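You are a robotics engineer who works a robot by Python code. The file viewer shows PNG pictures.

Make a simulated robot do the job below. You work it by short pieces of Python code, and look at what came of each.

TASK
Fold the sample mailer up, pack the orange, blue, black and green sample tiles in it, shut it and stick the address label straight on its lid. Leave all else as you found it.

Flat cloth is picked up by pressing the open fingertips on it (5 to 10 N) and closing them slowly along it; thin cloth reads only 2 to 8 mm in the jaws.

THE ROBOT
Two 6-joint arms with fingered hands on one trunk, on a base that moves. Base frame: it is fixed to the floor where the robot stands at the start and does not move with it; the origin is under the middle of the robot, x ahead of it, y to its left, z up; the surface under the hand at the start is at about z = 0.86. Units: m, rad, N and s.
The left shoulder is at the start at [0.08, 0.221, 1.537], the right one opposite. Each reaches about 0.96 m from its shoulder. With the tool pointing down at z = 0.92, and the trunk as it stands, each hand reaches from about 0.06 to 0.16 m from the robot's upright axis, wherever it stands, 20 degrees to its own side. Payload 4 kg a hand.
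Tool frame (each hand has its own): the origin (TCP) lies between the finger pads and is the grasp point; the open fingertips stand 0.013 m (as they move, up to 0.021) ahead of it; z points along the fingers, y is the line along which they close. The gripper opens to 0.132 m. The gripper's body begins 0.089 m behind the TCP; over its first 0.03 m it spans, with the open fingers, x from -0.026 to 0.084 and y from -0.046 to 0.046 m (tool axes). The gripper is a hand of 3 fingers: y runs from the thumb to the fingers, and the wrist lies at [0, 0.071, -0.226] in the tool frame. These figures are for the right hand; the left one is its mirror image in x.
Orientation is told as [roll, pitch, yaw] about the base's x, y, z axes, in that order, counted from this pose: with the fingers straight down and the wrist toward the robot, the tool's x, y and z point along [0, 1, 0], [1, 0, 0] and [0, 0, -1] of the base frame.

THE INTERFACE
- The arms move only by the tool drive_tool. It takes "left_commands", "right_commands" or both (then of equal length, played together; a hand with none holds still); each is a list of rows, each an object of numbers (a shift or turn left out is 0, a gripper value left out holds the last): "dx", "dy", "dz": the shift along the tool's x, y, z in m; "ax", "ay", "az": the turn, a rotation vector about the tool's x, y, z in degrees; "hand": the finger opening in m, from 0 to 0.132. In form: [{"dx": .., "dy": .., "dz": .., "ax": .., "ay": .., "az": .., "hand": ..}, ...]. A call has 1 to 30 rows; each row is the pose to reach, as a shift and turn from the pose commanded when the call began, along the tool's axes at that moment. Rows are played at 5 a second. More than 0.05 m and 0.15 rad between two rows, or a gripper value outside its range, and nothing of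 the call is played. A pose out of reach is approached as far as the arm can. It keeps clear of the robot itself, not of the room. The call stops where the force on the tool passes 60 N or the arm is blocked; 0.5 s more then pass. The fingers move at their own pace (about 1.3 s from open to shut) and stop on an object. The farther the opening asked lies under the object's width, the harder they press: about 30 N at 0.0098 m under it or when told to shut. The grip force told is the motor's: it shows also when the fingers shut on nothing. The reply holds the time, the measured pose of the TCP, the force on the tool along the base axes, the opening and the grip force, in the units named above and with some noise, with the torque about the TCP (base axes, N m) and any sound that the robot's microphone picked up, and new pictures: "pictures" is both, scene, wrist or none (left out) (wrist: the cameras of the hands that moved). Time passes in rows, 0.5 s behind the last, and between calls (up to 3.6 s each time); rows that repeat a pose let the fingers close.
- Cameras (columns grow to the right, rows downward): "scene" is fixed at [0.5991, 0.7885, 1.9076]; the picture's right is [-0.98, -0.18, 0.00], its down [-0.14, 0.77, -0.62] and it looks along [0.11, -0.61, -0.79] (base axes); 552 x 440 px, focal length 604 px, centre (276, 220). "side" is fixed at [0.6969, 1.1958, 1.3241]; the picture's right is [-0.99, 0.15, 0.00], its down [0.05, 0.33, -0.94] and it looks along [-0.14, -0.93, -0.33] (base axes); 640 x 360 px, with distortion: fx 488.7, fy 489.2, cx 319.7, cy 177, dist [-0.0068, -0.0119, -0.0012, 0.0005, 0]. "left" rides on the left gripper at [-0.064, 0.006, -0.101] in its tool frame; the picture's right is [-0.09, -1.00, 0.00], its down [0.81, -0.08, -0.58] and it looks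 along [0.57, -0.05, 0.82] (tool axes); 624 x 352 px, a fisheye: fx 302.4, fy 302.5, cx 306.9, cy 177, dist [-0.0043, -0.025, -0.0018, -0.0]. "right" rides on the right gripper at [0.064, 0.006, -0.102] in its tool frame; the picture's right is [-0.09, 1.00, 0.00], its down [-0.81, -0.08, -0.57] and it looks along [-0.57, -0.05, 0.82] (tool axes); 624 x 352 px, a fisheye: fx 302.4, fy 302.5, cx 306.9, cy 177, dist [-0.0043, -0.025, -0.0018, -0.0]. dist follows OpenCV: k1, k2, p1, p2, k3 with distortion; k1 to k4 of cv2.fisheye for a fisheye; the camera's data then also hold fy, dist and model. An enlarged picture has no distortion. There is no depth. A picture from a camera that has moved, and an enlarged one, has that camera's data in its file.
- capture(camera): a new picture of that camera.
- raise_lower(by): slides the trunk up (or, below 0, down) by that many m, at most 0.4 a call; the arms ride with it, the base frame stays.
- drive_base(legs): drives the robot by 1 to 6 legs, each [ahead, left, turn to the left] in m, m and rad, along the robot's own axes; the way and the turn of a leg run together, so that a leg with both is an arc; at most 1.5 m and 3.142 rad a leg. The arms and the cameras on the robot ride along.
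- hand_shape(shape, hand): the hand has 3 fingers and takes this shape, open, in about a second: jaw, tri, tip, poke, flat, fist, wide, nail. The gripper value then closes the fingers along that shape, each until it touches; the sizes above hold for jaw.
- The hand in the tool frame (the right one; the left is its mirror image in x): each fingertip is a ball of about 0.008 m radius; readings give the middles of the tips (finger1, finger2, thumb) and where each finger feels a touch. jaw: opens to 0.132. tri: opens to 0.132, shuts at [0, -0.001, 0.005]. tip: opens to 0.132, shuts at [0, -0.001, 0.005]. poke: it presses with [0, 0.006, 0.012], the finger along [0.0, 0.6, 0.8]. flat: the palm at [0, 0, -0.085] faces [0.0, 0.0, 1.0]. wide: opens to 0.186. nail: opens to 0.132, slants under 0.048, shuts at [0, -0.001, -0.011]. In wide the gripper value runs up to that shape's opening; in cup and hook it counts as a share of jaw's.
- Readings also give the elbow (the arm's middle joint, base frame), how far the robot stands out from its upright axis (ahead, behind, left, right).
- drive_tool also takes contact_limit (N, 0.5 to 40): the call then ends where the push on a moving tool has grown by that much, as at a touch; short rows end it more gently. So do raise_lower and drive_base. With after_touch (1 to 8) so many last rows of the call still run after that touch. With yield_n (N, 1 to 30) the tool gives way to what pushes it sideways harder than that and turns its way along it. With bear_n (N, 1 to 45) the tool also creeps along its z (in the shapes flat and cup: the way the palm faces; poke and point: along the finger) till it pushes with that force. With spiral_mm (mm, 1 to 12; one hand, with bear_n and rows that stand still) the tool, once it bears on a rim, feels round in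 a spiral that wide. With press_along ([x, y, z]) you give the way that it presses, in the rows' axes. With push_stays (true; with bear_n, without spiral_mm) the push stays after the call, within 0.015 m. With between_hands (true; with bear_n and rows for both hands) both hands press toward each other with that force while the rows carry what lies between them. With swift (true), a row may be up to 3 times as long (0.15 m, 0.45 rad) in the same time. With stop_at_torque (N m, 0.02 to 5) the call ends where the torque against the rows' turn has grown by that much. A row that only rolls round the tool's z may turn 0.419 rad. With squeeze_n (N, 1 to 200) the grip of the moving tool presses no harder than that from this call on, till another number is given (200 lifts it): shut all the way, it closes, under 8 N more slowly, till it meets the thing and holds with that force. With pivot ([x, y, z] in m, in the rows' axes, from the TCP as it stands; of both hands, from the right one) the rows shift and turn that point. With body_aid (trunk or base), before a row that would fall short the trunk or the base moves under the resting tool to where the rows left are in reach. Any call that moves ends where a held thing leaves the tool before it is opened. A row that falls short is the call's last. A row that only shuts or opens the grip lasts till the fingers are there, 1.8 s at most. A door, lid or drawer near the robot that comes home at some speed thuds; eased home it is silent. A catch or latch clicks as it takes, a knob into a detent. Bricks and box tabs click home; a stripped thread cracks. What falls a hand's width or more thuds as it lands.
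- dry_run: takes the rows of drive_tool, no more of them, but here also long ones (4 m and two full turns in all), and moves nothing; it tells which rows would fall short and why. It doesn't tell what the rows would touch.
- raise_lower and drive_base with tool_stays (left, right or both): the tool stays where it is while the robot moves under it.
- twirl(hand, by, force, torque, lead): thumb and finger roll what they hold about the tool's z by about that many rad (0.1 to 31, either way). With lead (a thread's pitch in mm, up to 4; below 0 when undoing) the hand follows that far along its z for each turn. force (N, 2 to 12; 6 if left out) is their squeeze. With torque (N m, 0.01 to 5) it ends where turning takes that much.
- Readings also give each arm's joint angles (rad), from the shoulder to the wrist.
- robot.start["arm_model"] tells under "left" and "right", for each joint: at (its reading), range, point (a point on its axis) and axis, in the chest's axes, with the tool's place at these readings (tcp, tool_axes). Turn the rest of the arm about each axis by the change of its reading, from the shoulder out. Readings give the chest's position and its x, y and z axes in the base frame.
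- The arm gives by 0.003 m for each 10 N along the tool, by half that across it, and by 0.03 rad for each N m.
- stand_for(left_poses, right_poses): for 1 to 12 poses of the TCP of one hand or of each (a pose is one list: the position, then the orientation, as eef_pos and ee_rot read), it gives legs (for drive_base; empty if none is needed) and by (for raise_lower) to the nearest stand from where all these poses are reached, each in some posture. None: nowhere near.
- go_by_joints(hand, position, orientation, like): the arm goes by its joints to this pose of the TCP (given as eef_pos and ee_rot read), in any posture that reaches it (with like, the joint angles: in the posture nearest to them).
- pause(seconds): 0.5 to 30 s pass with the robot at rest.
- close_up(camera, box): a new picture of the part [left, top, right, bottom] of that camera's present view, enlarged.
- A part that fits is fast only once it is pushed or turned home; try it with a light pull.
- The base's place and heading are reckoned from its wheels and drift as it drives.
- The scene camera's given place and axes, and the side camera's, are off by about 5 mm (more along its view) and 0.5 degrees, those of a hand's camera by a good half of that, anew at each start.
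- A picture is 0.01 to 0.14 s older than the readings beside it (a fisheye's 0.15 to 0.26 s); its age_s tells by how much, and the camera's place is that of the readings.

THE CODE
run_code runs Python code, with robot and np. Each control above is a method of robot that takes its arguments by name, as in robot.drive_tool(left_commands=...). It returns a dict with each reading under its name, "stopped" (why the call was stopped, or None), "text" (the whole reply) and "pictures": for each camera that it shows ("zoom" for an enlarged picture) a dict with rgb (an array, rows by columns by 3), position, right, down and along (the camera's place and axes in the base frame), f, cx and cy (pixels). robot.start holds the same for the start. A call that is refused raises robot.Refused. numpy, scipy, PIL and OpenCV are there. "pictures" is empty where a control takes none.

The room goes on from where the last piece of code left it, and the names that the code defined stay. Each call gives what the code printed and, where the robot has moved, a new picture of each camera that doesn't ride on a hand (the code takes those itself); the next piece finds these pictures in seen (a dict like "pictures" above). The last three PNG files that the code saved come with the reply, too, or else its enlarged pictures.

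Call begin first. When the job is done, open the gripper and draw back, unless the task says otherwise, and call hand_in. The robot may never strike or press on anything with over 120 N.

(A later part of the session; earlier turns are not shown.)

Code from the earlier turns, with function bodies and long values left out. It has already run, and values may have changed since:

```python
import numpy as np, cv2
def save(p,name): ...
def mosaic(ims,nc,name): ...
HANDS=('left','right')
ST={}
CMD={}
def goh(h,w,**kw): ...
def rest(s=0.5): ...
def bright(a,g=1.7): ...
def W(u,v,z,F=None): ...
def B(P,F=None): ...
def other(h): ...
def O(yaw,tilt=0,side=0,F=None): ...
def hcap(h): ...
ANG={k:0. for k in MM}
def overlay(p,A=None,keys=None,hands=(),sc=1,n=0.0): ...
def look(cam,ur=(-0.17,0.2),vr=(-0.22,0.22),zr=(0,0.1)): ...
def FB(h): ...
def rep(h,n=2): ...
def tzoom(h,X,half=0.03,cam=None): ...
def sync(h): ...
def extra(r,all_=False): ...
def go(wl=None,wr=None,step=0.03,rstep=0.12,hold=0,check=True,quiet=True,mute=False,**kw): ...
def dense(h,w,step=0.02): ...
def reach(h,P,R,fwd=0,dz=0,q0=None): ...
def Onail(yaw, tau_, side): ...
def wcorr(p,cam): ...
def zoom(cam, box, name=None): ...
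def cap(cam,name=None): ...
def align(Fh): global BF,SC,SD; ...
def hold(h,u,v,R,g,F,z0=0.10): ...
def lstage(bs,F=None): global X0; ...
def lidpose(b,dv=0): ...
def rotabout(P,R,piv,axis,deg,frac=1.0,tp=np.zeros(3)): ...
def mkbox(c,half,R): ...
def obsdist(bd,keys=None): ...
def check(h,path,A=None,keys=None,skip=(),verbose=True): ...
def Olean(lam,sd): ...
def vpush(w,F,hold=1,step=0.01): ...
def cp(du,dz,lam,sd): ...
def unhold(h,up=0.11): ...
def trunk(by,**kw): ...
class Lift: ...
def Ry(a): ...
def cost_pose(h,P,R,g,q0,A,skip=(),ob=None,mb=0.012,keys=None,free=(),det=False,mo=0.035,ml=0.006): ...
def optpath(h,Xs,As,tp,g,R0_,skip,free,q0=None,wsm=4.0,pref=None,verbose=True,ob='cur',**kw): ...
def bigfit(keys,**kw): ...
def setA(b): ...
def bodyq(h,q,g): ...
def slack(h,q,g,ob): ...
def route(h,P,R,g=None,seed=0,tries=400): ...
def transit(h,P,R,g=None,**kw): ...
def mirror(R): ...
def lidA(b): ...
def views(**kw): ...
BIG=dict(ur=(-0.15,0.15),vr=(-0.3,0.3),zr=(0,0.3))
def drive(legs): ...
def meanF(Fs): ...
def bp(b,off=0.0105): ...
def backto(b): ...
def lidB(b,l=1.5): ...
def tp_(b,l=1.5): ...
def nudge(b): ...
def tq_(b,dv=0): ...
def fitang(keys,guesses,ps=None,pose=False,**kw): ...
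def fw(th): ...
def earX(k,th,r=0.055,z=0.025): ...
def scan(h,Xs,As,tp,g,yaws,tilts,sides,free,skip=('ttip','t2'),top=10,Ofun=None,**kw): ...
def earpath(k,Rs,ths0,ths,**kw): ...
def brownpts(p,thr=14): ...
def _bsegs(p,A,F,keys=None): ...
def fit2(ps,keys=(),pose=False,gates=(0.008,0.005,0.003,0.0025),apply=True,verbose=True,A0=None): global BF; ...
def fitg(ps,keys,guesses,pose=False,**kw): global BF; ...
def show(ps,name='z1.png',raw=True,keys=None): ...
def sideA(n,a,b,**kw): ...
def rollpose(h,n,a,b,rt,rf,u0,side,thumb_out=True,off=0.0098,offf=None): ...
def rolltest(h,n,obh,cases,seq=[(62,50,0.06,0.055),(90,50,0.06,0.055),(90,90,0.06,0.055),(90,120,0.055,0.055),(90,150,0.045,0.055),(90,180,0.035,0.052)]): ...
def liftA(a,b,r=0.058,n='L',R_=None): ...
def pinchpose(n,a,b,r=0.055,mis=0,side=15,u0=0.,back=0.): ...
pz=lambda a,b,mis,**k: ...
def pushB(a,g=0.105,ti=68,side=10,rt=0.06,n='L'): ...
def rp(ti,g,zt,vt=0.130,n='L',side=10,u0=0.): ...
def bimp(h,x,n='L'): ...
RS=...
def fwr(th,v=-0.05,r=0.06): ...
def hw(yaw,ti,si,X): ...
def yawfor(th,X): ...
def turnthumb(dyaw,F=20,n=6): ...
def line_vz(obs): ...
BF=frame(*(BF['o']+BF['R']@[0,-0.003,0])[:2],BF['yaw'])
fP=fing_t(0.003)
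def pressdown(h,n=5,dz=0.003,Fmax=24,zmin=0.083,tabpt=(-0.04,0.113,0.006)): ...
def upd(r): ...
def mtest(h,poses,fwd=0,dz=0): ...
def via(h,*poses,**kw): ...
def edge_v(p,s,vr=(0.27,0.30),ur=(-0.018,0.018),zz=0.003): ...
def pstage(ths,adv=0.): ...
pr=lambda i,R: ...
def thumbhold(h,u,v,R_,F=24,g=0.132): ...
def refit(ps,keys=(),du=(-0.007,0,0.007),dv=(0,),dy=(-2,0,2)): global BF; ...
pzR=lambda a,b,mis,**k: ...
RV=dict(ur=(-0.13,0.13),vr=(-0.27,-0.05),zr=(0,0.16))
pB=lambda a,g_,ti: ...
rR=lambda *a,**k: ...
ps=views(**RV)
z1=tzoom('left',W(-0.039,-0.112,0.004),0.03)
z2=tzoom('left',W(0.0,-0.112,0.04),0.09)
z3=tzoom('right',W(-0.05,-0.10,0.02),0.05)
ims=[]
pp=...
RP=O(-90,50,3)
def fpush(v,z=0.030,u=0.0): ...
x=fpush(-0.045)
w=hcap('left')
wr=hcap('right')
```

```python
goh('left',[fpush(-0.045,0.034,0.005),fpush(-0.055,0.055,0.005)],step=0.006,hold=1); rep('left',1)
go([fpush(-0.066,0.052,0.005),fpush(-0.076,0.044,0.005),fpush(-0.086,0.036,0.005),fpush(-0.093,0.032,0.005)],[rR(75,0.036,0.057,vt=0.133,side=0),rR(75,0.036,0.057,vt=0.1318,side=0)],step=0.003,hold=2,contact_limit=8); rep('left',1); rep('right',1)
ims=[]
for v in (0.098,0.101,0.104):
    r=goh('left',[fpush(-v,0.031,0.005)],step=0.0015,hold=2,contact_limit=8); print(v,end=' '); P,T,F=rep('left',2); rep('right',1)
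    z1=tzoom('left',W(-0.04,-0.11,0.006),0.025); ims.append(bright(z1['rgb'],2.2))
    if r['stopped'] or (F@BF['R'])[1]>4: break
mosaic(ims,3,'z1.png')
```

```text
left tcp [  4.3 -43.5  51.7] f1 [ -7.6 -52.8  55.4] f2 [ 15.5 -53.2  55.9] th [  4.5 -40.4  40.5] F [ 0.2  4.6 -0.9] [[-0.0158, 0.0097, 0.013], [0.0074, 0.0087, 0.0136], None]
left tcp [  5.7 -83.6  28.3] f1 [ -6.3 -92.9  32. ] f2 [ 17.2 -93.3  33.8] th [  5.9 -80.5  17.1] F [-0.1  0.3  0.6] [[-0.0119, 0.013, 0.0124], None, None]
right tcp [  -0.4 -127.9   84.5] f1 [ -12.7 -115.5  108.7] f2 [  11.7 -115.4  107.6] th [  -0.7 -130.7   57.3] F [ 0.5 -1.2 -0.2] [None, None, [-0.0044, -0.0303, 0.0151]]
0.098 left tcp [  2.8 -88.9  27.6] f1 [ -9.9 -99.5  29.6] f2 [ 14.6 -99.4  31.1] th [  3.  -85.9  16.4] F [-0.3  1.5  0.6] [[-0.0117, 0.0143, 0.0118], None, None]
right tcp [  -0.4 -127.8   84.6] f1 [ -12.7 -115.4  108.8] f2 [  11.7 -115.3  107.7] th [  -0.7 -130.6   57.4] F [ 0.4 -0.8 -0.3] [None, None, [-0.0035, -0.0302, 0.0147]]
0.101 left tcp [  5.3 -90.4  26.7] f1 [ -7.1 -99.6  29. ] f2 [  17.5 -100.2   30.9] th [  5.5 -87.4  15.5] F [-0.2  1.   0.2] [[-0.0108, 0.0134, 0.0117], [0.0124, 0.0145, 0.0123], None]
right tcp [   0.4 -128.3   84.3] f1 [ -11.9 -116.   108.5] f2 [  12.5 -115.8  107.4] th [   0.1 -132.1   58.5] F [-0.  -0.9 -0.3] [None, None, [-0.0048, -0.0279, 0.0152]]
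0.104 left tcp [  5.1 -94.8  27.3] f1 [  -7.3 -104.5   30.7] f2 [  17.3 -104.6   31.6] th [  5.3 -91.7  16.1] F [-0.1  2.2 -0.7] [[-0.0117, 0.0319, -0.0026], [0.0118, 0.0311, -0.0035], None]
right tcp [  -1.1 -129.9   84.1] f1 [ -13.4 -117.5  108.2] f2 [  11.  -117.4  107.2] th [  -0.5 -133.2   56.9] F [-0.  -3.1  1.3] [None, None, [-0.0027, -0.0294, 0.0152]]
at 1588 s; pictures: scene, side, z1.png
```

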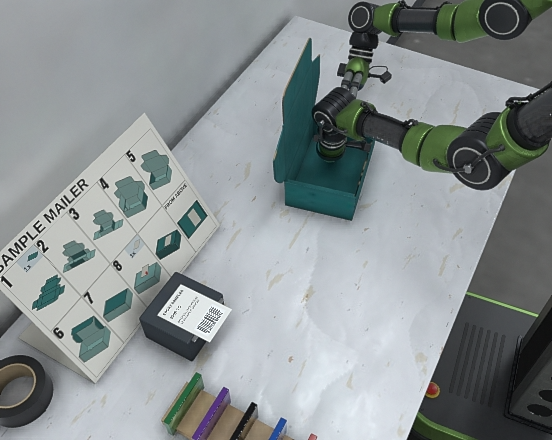

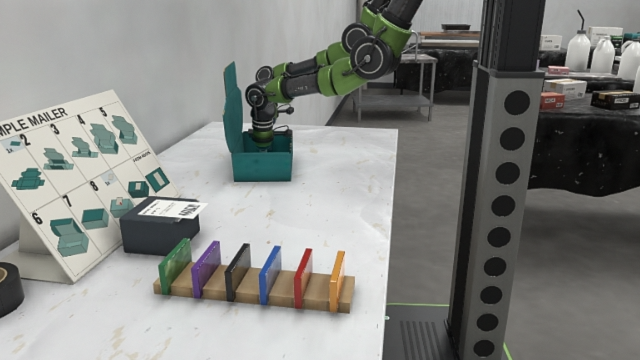

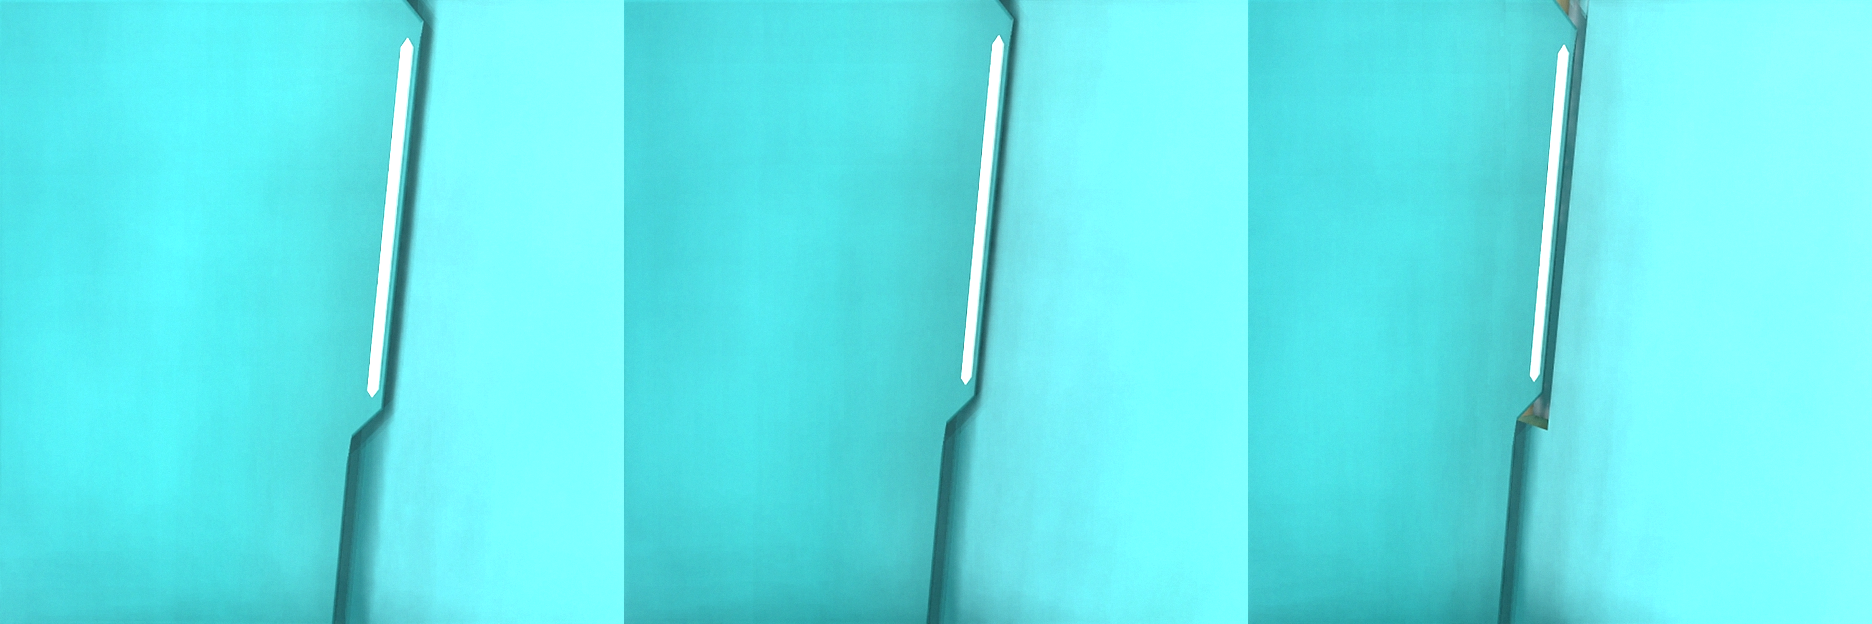

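```python
goh('left',[fpush(-0.1048,0.031,0.005)],hold=1); P,R_,g_=CMD['left']; r=goh('left',[(P-[0,0,0.008],R_)],step=0.001,contact_limit=4,mute=True); rep('left',2); sync('right')
goh('right',[rR(77.5,0.036,0.050,vt=0.132,side=0)],step=0.002,hold=2); rep('right',2)
ims=[bright(tzoom('left',W(-0.04,-0.113,0.006),0.025)['rgb'],2.2)]
pressdown('right',9,dz=0.003,Fmax=22,tabpt=(-0.04,-0.113,0.006)); mosaic([cv2.resize(i,(400,400)) for i in ims],4,'z1.png')
```

```text
left tcp [  5.7 -95.3  21.9] f1 [  -7.7 -105.7   24.7] f2 [  17.2 -105.1   27. ] th [  5.9 -92.3  10.7] F [-0.4  0.1  3.6] [[-0.0107, 0.0309, -0.0017], [0.0113, 0.0314, -0.0031], [-0.0037, -0.0171, 0.0083]]
right tcp [  -0.5 -130.6   76.1] f1 [ -13.  -119.2  100.6] f2 [  11.4 -119.1   99.7] th [  -0.5 -132.5   48.7] F [ 0.  -1.8  1. ] [None, None, [-0.0041, -0.03, 0.0148]]
[] right tcp [  -1.2 -130.    76.1] f1 [ -13.6 -118.6  100.7] f2 [  10.8 -118.5   99.8] th [  -1.6 -131.7   48.5] F [-0.1 -1.1  0.9] [None, None, [-0.004, -0.0285, 0.0141]]
     other F [-0.9  1.7  6.4]
[] right tcp [  -0.4 -130.3   72.7] f1 [ -12.8 -118.9   97.3] f2 [  11.6 -118.8   96.4] th [  -0.7 -132.    45.1] F [-0.4 -0.6 -0.2] [None, None, [-0.0046, -0.0283, 0.0136]]
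     other F [-0.5  1.3  6.4]
[] right tcp [   0.1 -128.9   68.8] f1 [ -12.3 -117.5   93.4] f2 [  12.1 -117.3   92.5] th [  -0.1 -130.4   41.7] F [ 0.3 -2.2  0.7] [None, None, [-0.0032, -0.0299, 0.0142]]
     other F [-0.9  1.9  7.1]
[] right tcp [  -0.7 -129.9   65. ] f1 [ -12.6 -119.2   88.8] f2 [  11.4 -120.3   88.9] th [  -0.5 -132.    36.7] F [-0.7 -1.8  0. ] [[0.0114, 0.0202, 0.0089], [-0.011, 0.0206, 0.0092], [-0.0035, -0.0298, 0.0148]]
     other F [-0.9  1.7  6.6]
[] right tcp [   0.2 -130.3   63.9] f1 [ -11.7 -119.4   88.3] f2 [  11.9 -118.7   87.7] th [   0.6 -132.    37. ] F [-0.8 -1.9  4.2] [[0.012, 0.0211, 0.0086], [-0.0116, 0.0206, 0.0091], [-0.0055, -0.0298, 0.0154]]
     other F [0.2 2.5 5.6]
[] right tcp [   1.2 -130.7   63.1] f1 [ -11.7 -120.6   88.1] f2 [  12.4 -119.9   88.4] th [   1.5 -132.3   36.2] F [-2.  -1.2  9.8] [[0.0118, 0.0224, 0.0093], [-0.0115, 0.0213, 0.0096], None]
     other F [0.7 1.1 4.9]
['stopped in row 1 (left hand): the held thing left the tool; the commanded pose is now the measured one'] right tcp [   1.6 -130.5   64.8] f1 [ -11.  -120.3   88.4] f2 [  13.2 -120.3   88.9] th [   2.  -132.    37.9] F [-1.8 -0.1  7.4] [[0.012, 0.0204, 0.0083], [-0.0115, 0.0188, 0.0079], [-0.0046, -0.03, 0.0157]]
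     other F [-0.8  2.4  2. ]
at 1609 s; pictures: scene, side, z1.png
```

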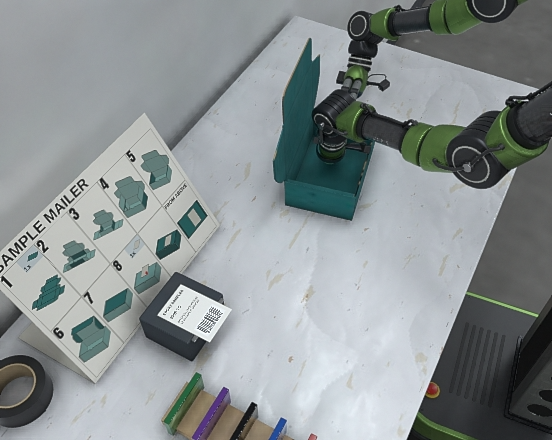

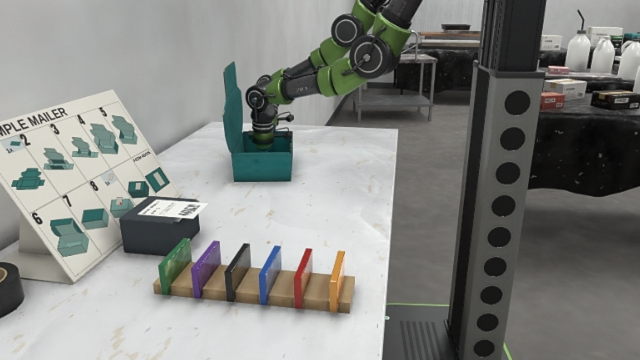

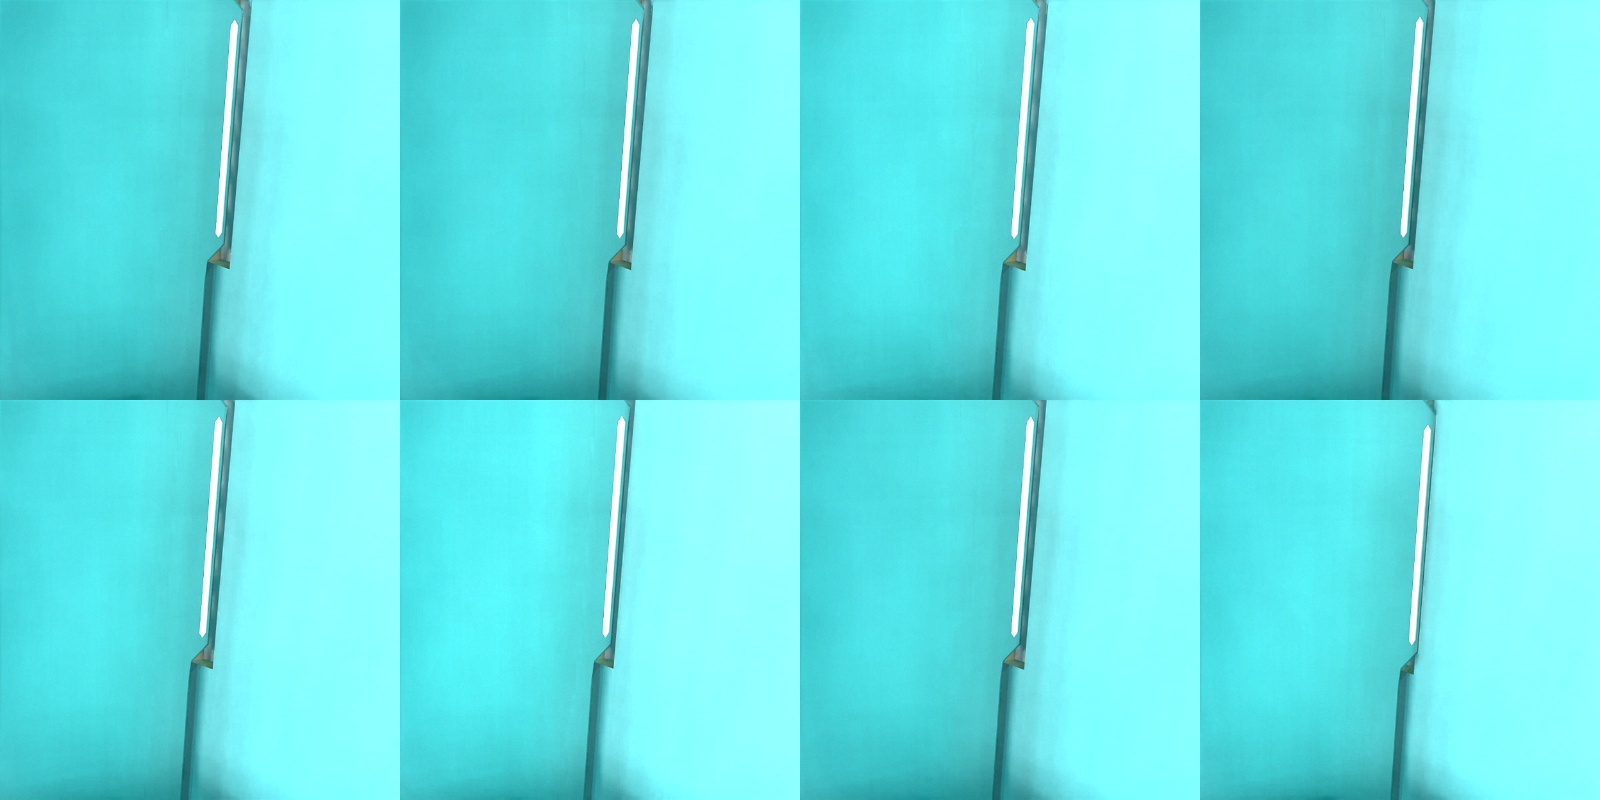

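```python
sync('left'); sync('right'); ims=[bright(tzoom('left',W(-0.045,-0.113,0.006),0.028)['rgb'],1.6)]; rep('left',2)
P,R_,g_=CMD['left']; goh('left',[(P+BF['R']@[0,-0.0012,0],R_)],hold=2,mute=True); rep('left',2); rep('right',1)
ims.append(bright(tzoom('left',W(-0.045,-0.113,0.006),0.028)['rgb'],1.6)); mosaic(ims,2,'z1.png')
```

```text
left tcp [  4.6 -94.5  21.6] f1 [  -8.  -105.1   24.8] f2 [  15.9 -105.3   26.5] th [  5.1 -90.5  11.6] F [-1.3  1.9  3.3] [[-0.0104, 0.0324, -0.0028], [0.0115, 0.0322, -0.0013], [-0.0031, -0.0168, 0.0096]]
left tcp [  5.3 -94.9  23. ] f1 [  -7.2 -105.5   26.1] f2 [  17.4 -105.    27.2] th [  6.3 -91.5  11.9] F [-1.6  2.7  5.9] [[-0.0112, 0.0324, -0.0021], [0.0122, 0.0315, -0.002], [-0.0032, -0.0171, 0.0091]]
right tcp [   2.6 -130.4   63.5] f1 [ -10.2 -120.2   87.7] f2 [  13.9 -120.4   87.7] th [   2.9 -131.9   36.6] F [-0.6 -1.5  3.5] [[0.0117, 0.02, 0.0089], [-0.0109, 0.0203, 0.0094], None]
at 1613 s; pictures: scene, side, z1.png
```

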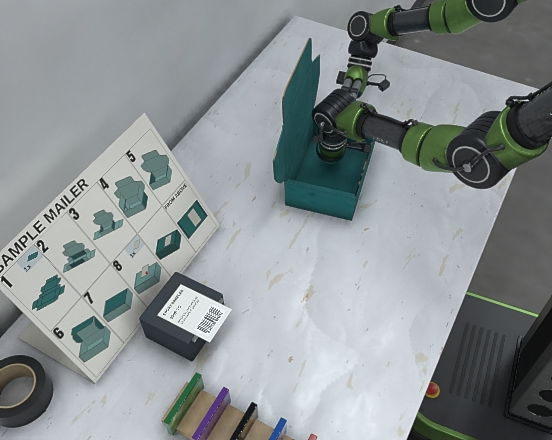

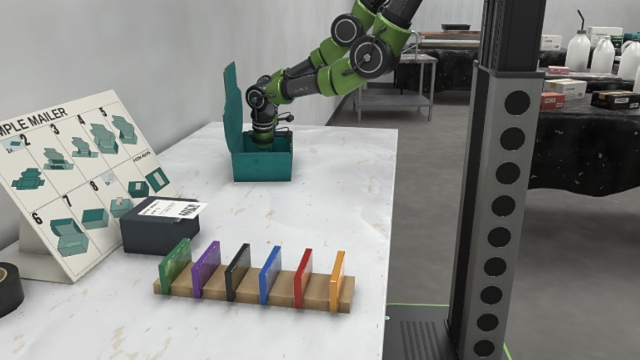

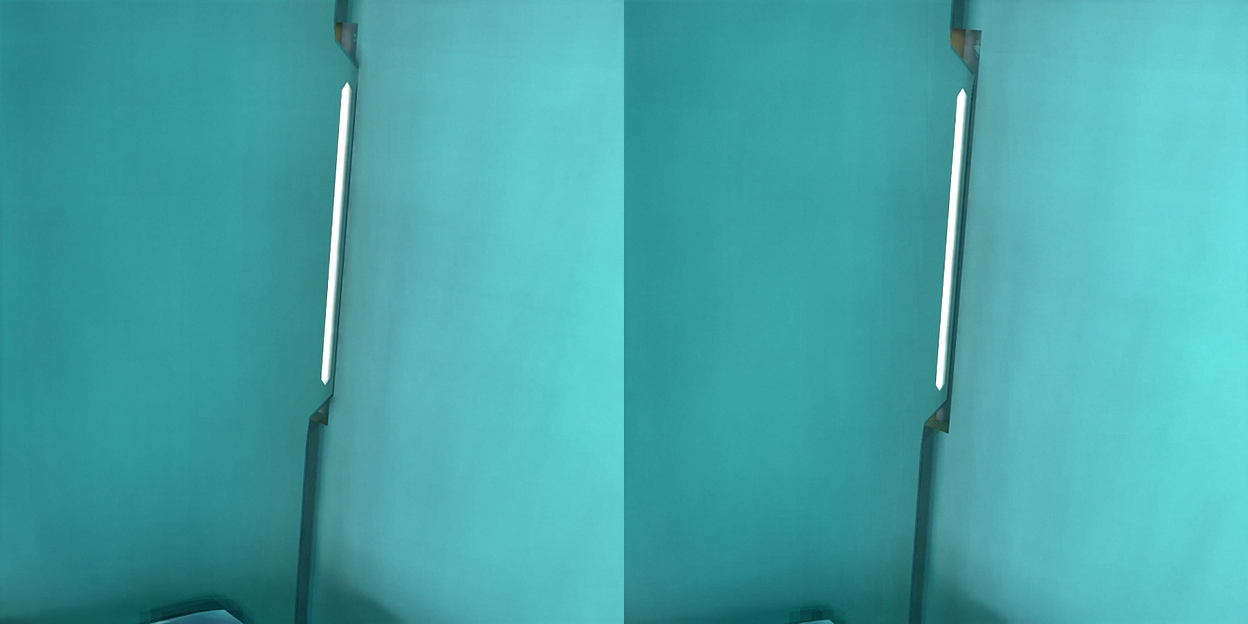

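```python
P,R_,g_=CMD['left']; goh('left',[(P+BF['R']@[0,-0.0008,0],R_)],hold=2,mute=True)
ims=[]; pressdown('right',6,dz=0.003,Fmax=25,tabpt=(-0.045,-0.113,0.006)); mosaic([cv2.resize(i,(500,500)) for i in ims],3,'z1.png')
```

```text
[] right tcp [   1.4 -131.7   62.3] f1 [ -11.  -120.7   87.1] f2 [  12.6 -120.7   87.3] th [   1.8 -133.1   35.4] F [-1.7 -1.9  7.6] [[0.0123, 0.0213, 0.0093], [-0.0108, 0.0222, 0.0083], None]
     other F [-1.   3.1  4.8]
[] right tcp [   1.8 -132.3   60.7] f1 [ -10.1 -122.2   85.4] f2 [  14.  -122.    86.3] th [   2.2 -133.6   33.8] F [-2.9 -2.1 14.4] [[0.0116, 0.0228, 0.0087], [-0.0113, 0.023, 0.0079], None]
     other F [0.4 2.7 3.4]
[] right tcp [   2.2 -130.7   60.2] f1 [ -10.3 -120.4   86.1] f2 [  14.2 -120.3   85.5] th [   2.7 -131.8   33.3] F [-4.4 -2.7 24.1] [[0.0121, 0.023, 0.0086], [-0.0108, 0.0228, 0.0079], None]
     other F [1.8 2.4 1.9]
Traceback (most recent call last):
  File "code181", line 2, in <module>
    ims=[]; pressdown('right',6,dz=0.003,Fmax=25,tabpt=(-0.045,-0.113,0.006)); mosaic([cv2.resize(i,(500,500)) for i in ims],3,'z1.png')
            ~~~~~~~~~^^^^^^^^^^^^^^^^^^^^^^^^^^^^^^^^^^^^^^^^^^^^^^^^^^^^^^^^
  File "code151", line 7, in pressdown
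    P,R_,g_=CMD[h]; r=goh(h,[(P-[0,0,dz],R_)],step=0.001,hold=3,mute=True); CMD[h]=(P-[0,0,dz],R_,g_) if not r['stopped'] else CMD[h]
                      ~~~^^^^^^^^^^^^^^^^^^^^^^^^^^^^^^^^^^^^^^^^^^^^^^^^^
RuntimeError: right path not reachable: err 0.0054, last q [ 0.22  0.64  0.    0.31  0.65 -1.26 -2.2 ]
at 1621 s; pictures: scene, side, 3471_zoom.png, 3483_zoom.png, 3495_zoom.png
```

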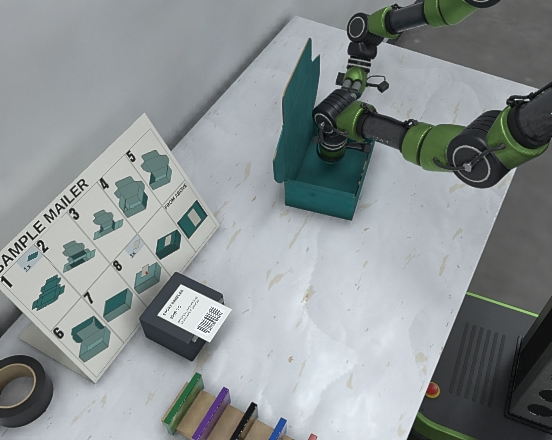

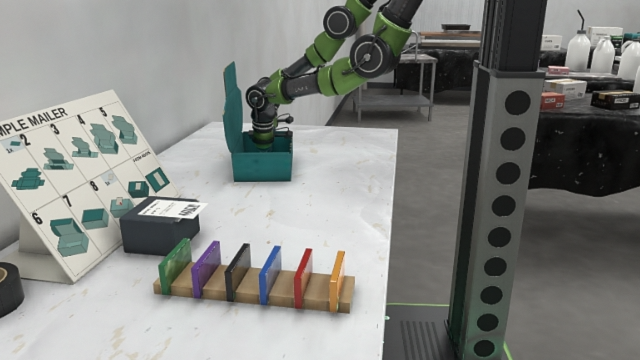

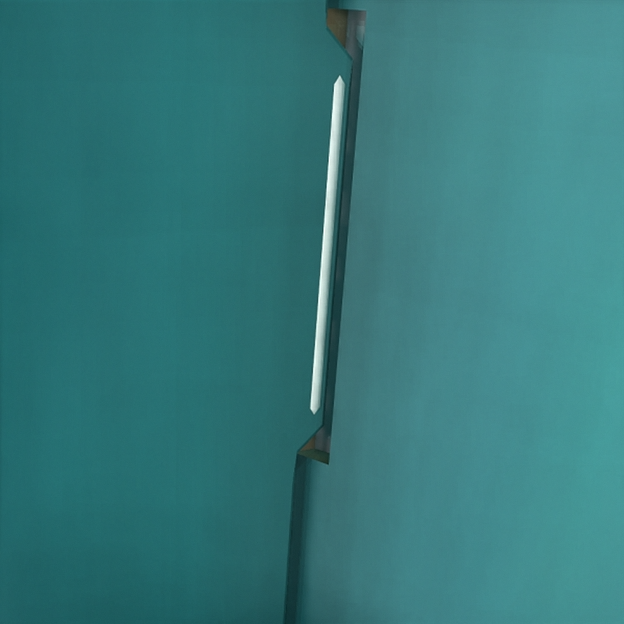

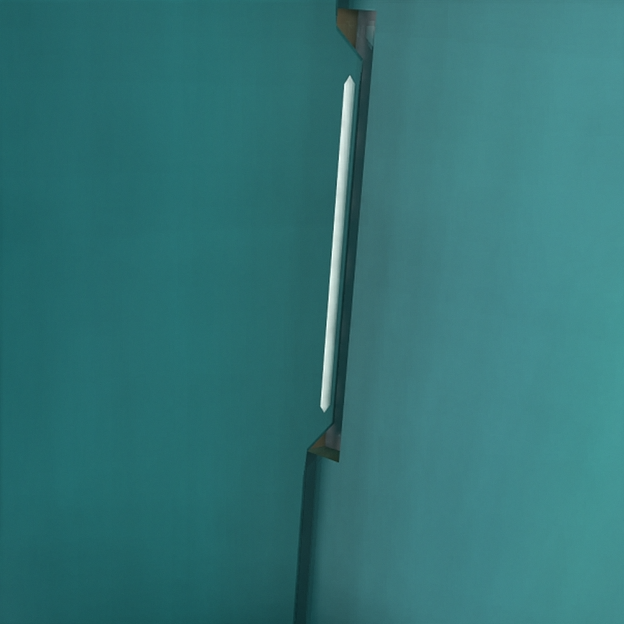

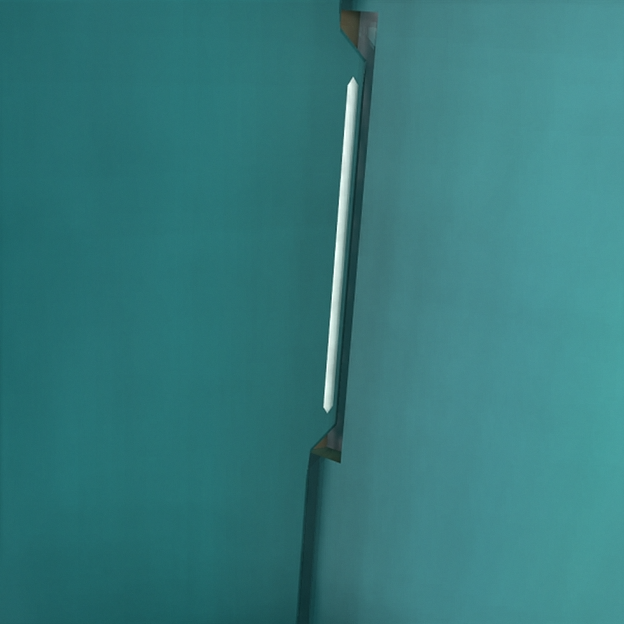

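```python
sync('right'); P,R_,g_=CMD['right']; goh('right',[(P+[0,0,0.016],R_)],step=0.002,hold=2,check=False,mute=True); sync('right'); sync('left'); rep('right',1)
goh('right',[rR(74,0.036,0.044,vt=0.1315,side=0)],step=0.002,hold=2,mute=True); rep('right',2); rep('left',1)
ims=[bright(tzoom('left',W(-0.045,-0.113,0.006),0.025)['rgb'],1.6)]
za=tzoom('right',W(0.05,-0.113,0.08),0.03); zs=look('scene',ur=(0.03,0.09),vr=(-0.14,-0.09),zr=(0.05,0.09)); mosaic(ims+[za['rgb'],bright(zs['rgb'],1.5)],3,'z1.png')
```

```text
right tcp [   0.7 -130.    69.6] f1 [ -11.2 -120.4   94.2] f2 [  12.5 -119.2   93.9] th [   1.2 -131.5   43.8] F [ 0.3 -1.1  0.2] [None, None, [-0.0047, -0.0292, 0.0142]]
right tcp [  -0.7 -128.9   70.4] f1 [ -12.5 -117.6   94.3] f2 [  11.2 -116.5   93.8] th [  -0.  -133.1   43. ] F [ 1.  -2.3 -0.4] [None, None, [-0.0025, -0.0298, 0.0149]]
left tcp [  4.2 -95.9  21.7] f1 [  -8.7 -105.    24.5] f2 [  15.9 -106.2   26.3] th [  5.3 -91.7  11. ] F [-1.3  3.2  5.6] [[-0.0115, 0.0309, -0.0022], [0.0126, 0.0312, -0.0029], [-0.003, -0.0176, 0.0092]]
at 1627 s; pictures: scene, side, z1.png
```

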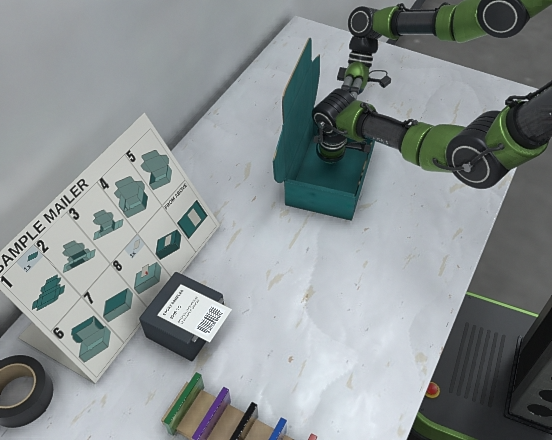

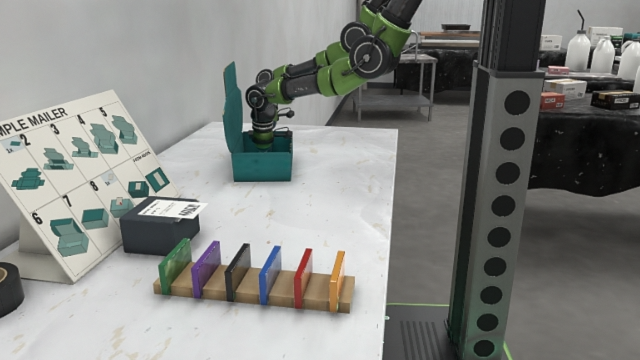

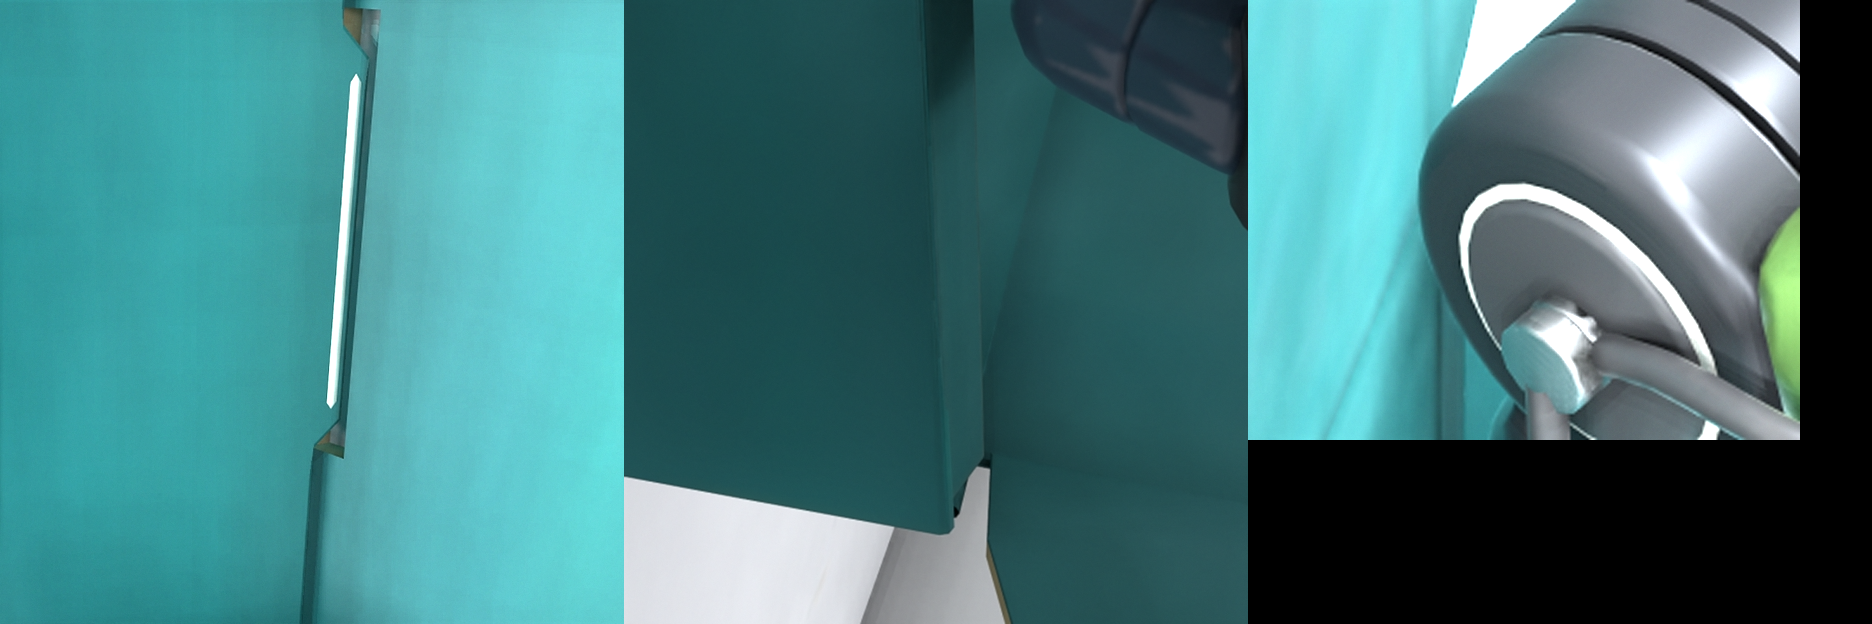

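```python
def pressdown(h,n=5,dz=0.003,Fmax=24,zmin=0.082,tabpt=(-0.04,0.113,0.006)):
    for k in range(n):
        P,R_,g_=CMD[h]; r=goh(h,[(P-[0,0,dz],R_)],step=0.001,hold=3,mute=True,check=False); CMD[h]=(P-[0,0,dz],R_,g_) if not r['stopped'] else CMD[h]
        print(extra(r),end=' '); P_,T,F=rep(h,1); print('     other F',np.round(FB(other(h)),1))
        ims.append(bright(tzoom(other(h),W(*tabpt),0.025)['rgb'],1.5))
        if extra(r) or r['stopped'] or F[2]>Fmax or B(T[0])[2]<zmin: break
pressdown('right',8,dz=0.003,Fmax=24,tabpt=(-0.045,-0.113,0.006)); mosaic([cv2.resize(i,(450,450)) for i in ims],4,'z1.png')
```

```text
[] right tcp [   0.4 -128.1   67.8] f1 [ -11.4 -116.8   91.7] f2 [  12.3 -115.6   91.2] th [   1.  -132.1   40.9] F [-0.3 -4.7  1.4] [None, None, [-0.0034, -0.0291, 0.014]]
     other F [-0.8  4.3  5.4]
[] right tcp [  -0.2 -128.    65.8] f1 [ -12.2 -116.1   88.9] f2 [  11.5 -115.3   89.5] th [   0.1 -130.9   42.8] F [ 0.7 -1.8  2.3] [[0.012, 0.0199, 0.0082], [-0.0117, 0.0199, 0.008], [-0.0033, -0.0248, 0.0131]]
     other F [-1.   2.9  5.6]
[] right tcp [  -1.1 -128.5   64.2] f1 [ -13.5 -114.9   89. ] f2 [  12.2 -117.    89.3] th [  -1.1 -132.5   39.8] F [-1.2 -2.8  6.4] [[0.012, 0.0221, 0.0083], [-0.0117, 0.0215, 0.0082], [-0.0042, -0.0274, 0.0145]]
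     other F [-0.1  2.8  5.3]
[] right tcp [  -1.3 -128.1   63.1] f1 [ -13.  -114.8   89.7] f2 [  10.9 -115.6   89.6] th [  -1.8 -132.3   38.7] F [-0.1 -2.5  8.7] [[0.0116, 0.0226, 0.0077], [-0.012, 0.0227, 0.0087], [-0.0045, -0.025, 0.0131]]
     other F [-0.5  2.9  5.3]
   SOUND> heard: click, click
['heard: click, click'] right tcp [   0.5 -129.8   60.2] f1 [ -10.5 -116.1   87.7] f2 [  12.5 -116.5   87.4] th [   0.9 -133.    37.2] F [-2.6 -3.7 12.3] [[0.0116, 0.0241, 0.0074], [-0.0121, 0.0249, 0.0079], [-0.004, -0.0238, 0.0134]]
     other F [0.4 3.4 4.3]
at 1638 s; pictures: scene, side, z1.png
```

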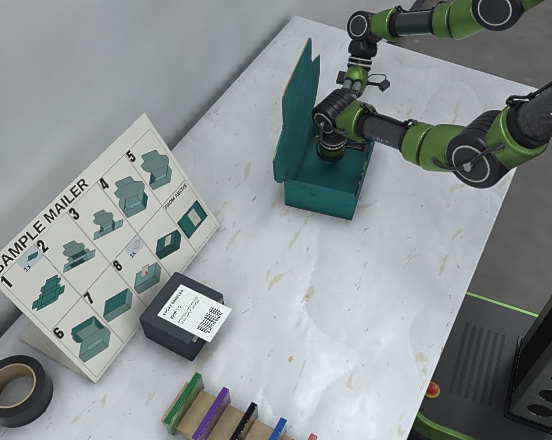

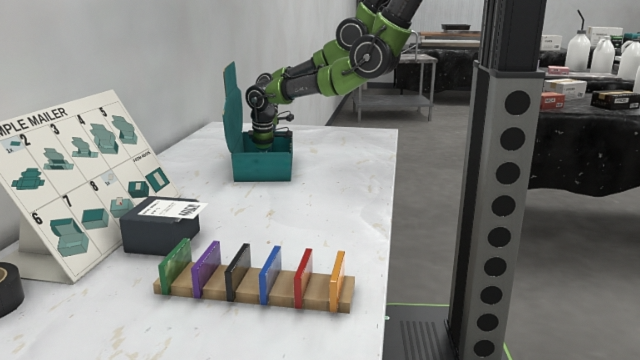

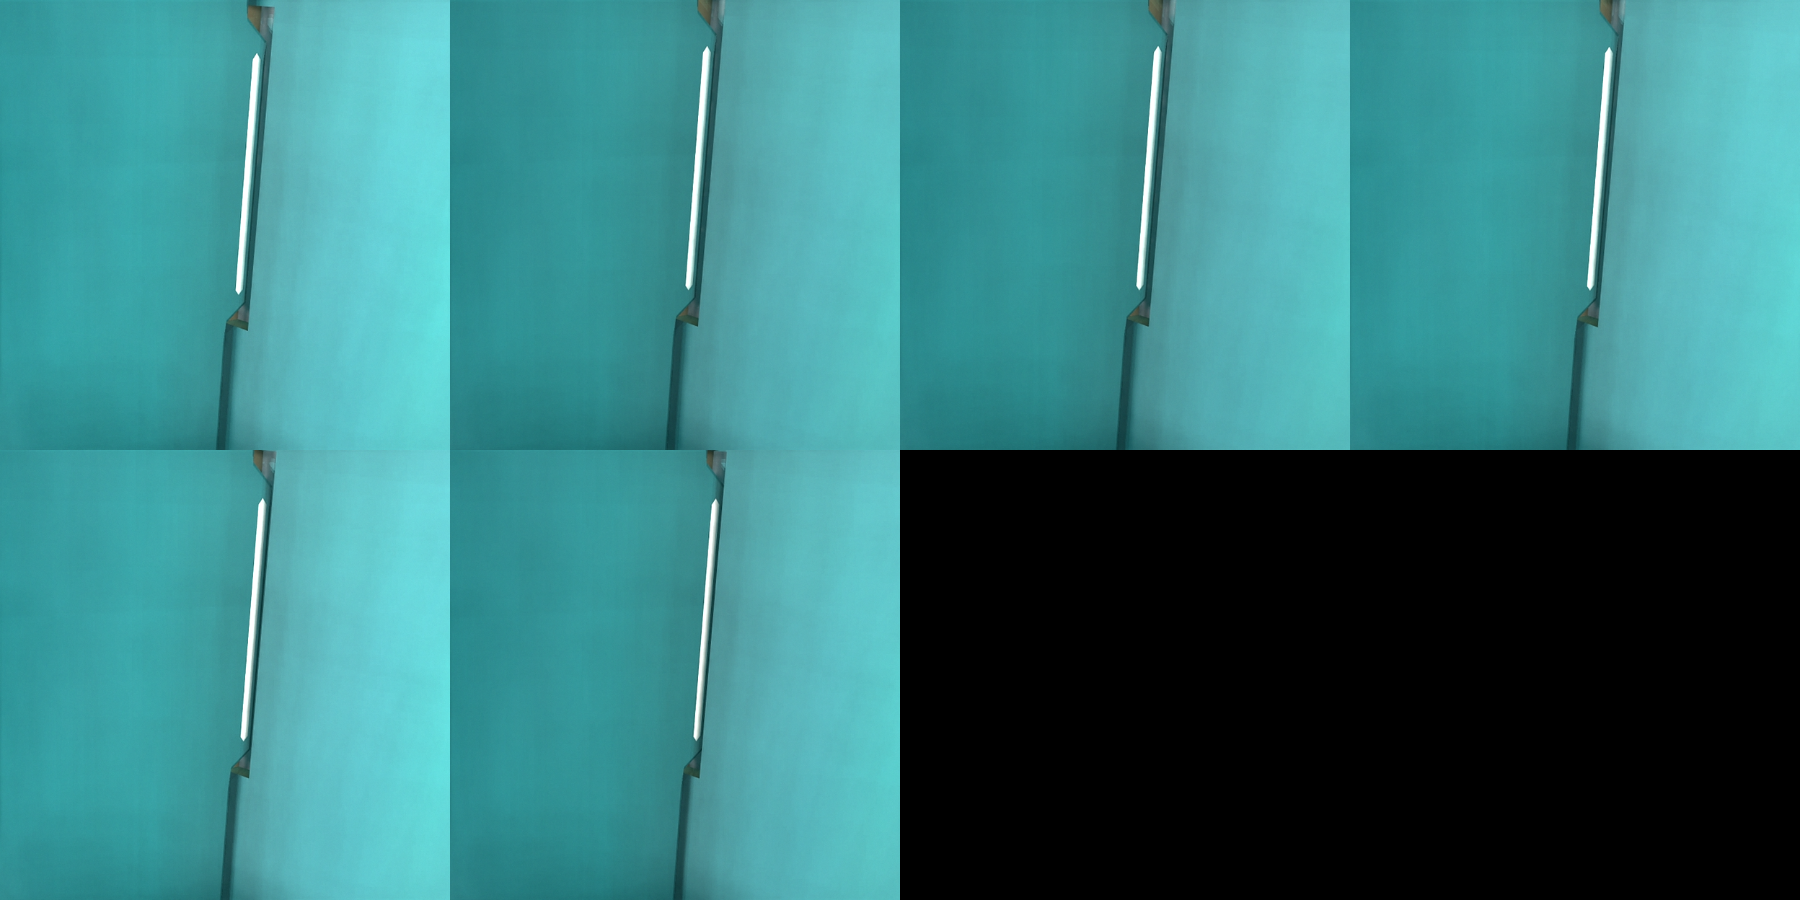

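```python
ims=[]; pressdown('right',2,dz=0.003,Fmax=19,tabpt=(-0.045,-0.113,0.006))
sync('left'); P,R_,g_=CMD['left']; goh('left',[(P+BF['R']@[0,0.004,0.005],R_),(P+BF['R']@[0,0.012,0.008],R_)],step=0.002,hold=1,mute=True)
sync('right'); P,R_,g_=CMD['right']; goh('right',[(P+[0,0,0.022],R_)],step=0.003,hold=1,mute=True,check=False); sync('right')
if CMD['right'][0][2]<P[2]+0.008: goh('right',[(P+[0,0,0.015],R_)],step=0.003,hold=1,mute=True,check=False)
P,R_,g_=CMD['right']; goh('right',[(P+BF['R']@[0,-0.015,0.01],),(P+BF['R']@[-0.06,-0.05,0.08],O(90,60,-10))]); sync('left')
ims.append(bright(tzoom('left',W(-0.045,-0.113,0.006),0.025)['rgb'],1.5))
P,R_,g_=CMD['left']; goh('left',[(P+BF['R']@[0,0.03,0.03],),(P+BF['R']@[0,0.06,0.09],R_,0.08)],hold=2); rest()
ANG.update(sideR=90,spR=90,inR=90,feR=90,beR=90)
w=hcap('left'); za=tzoom('left',W(-0.04,-0.113,0.006),0.025); zb=tzoom('left',W(0.04,-0.113,0.006),0.025); wr=hcap('right')
ps=views(**BIG); refit(ps+[w,wr],['front','back','lid','sideL','sideR'],du=(-0.004,0.004),dv=(-0.003,0.003),dy=(0,))
mosaic(ims[-1:]+[bright(za['rgb'],1.6),bright(zb['rgb'],1.6),overlay(ps[0]),overlay(ps[1]),overlay(wr)],3,'z1.png'); print(BF['o'],BF['yaw'])
```

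```text
[] right tcp [   0.3 -129.6   58. ] f1 [ -11.6 -115.6   87.5] f2 [  12.1 -115.2   87.5] th [   0.4 -131.9   35.4] F [-1.7 -3.5 15.6] [[0.0119, 0.0268, 0.0086], [-0.0114, 0.0259, 0.0084], [-0.004, -0.0229, 0.0129]]
     other F [1.  4.4 3.6]
[] right tcp [   0.7 -129.2   56.5] f1 [ -11.8 -115.4   86.9] f2 [  11.7 -114.9   87.1] th [   0.8 -131.5   33.9] F [-1.2 -4.8 17.8] [[0.0125, 0.0286, 0.0085], [-0.0115, 0.0281, 0.0069], [-0.0053, -0.0234, 0.0132]]
     other F [0.7 4.  4.1]
refit: shift [-1.   1.3] dyaw -0.35 {'front': 89.2, 'back': 87.8, 'lid': -1.5, 'sideL': 90.0, 'sideR': 89.4} 1234 [1202, 1199, 1199, 1045]
[ 0.649  -0.1868  0.    ] -6.7255244251611686
at 1650 s; pictures: scene, side, z1.png
```

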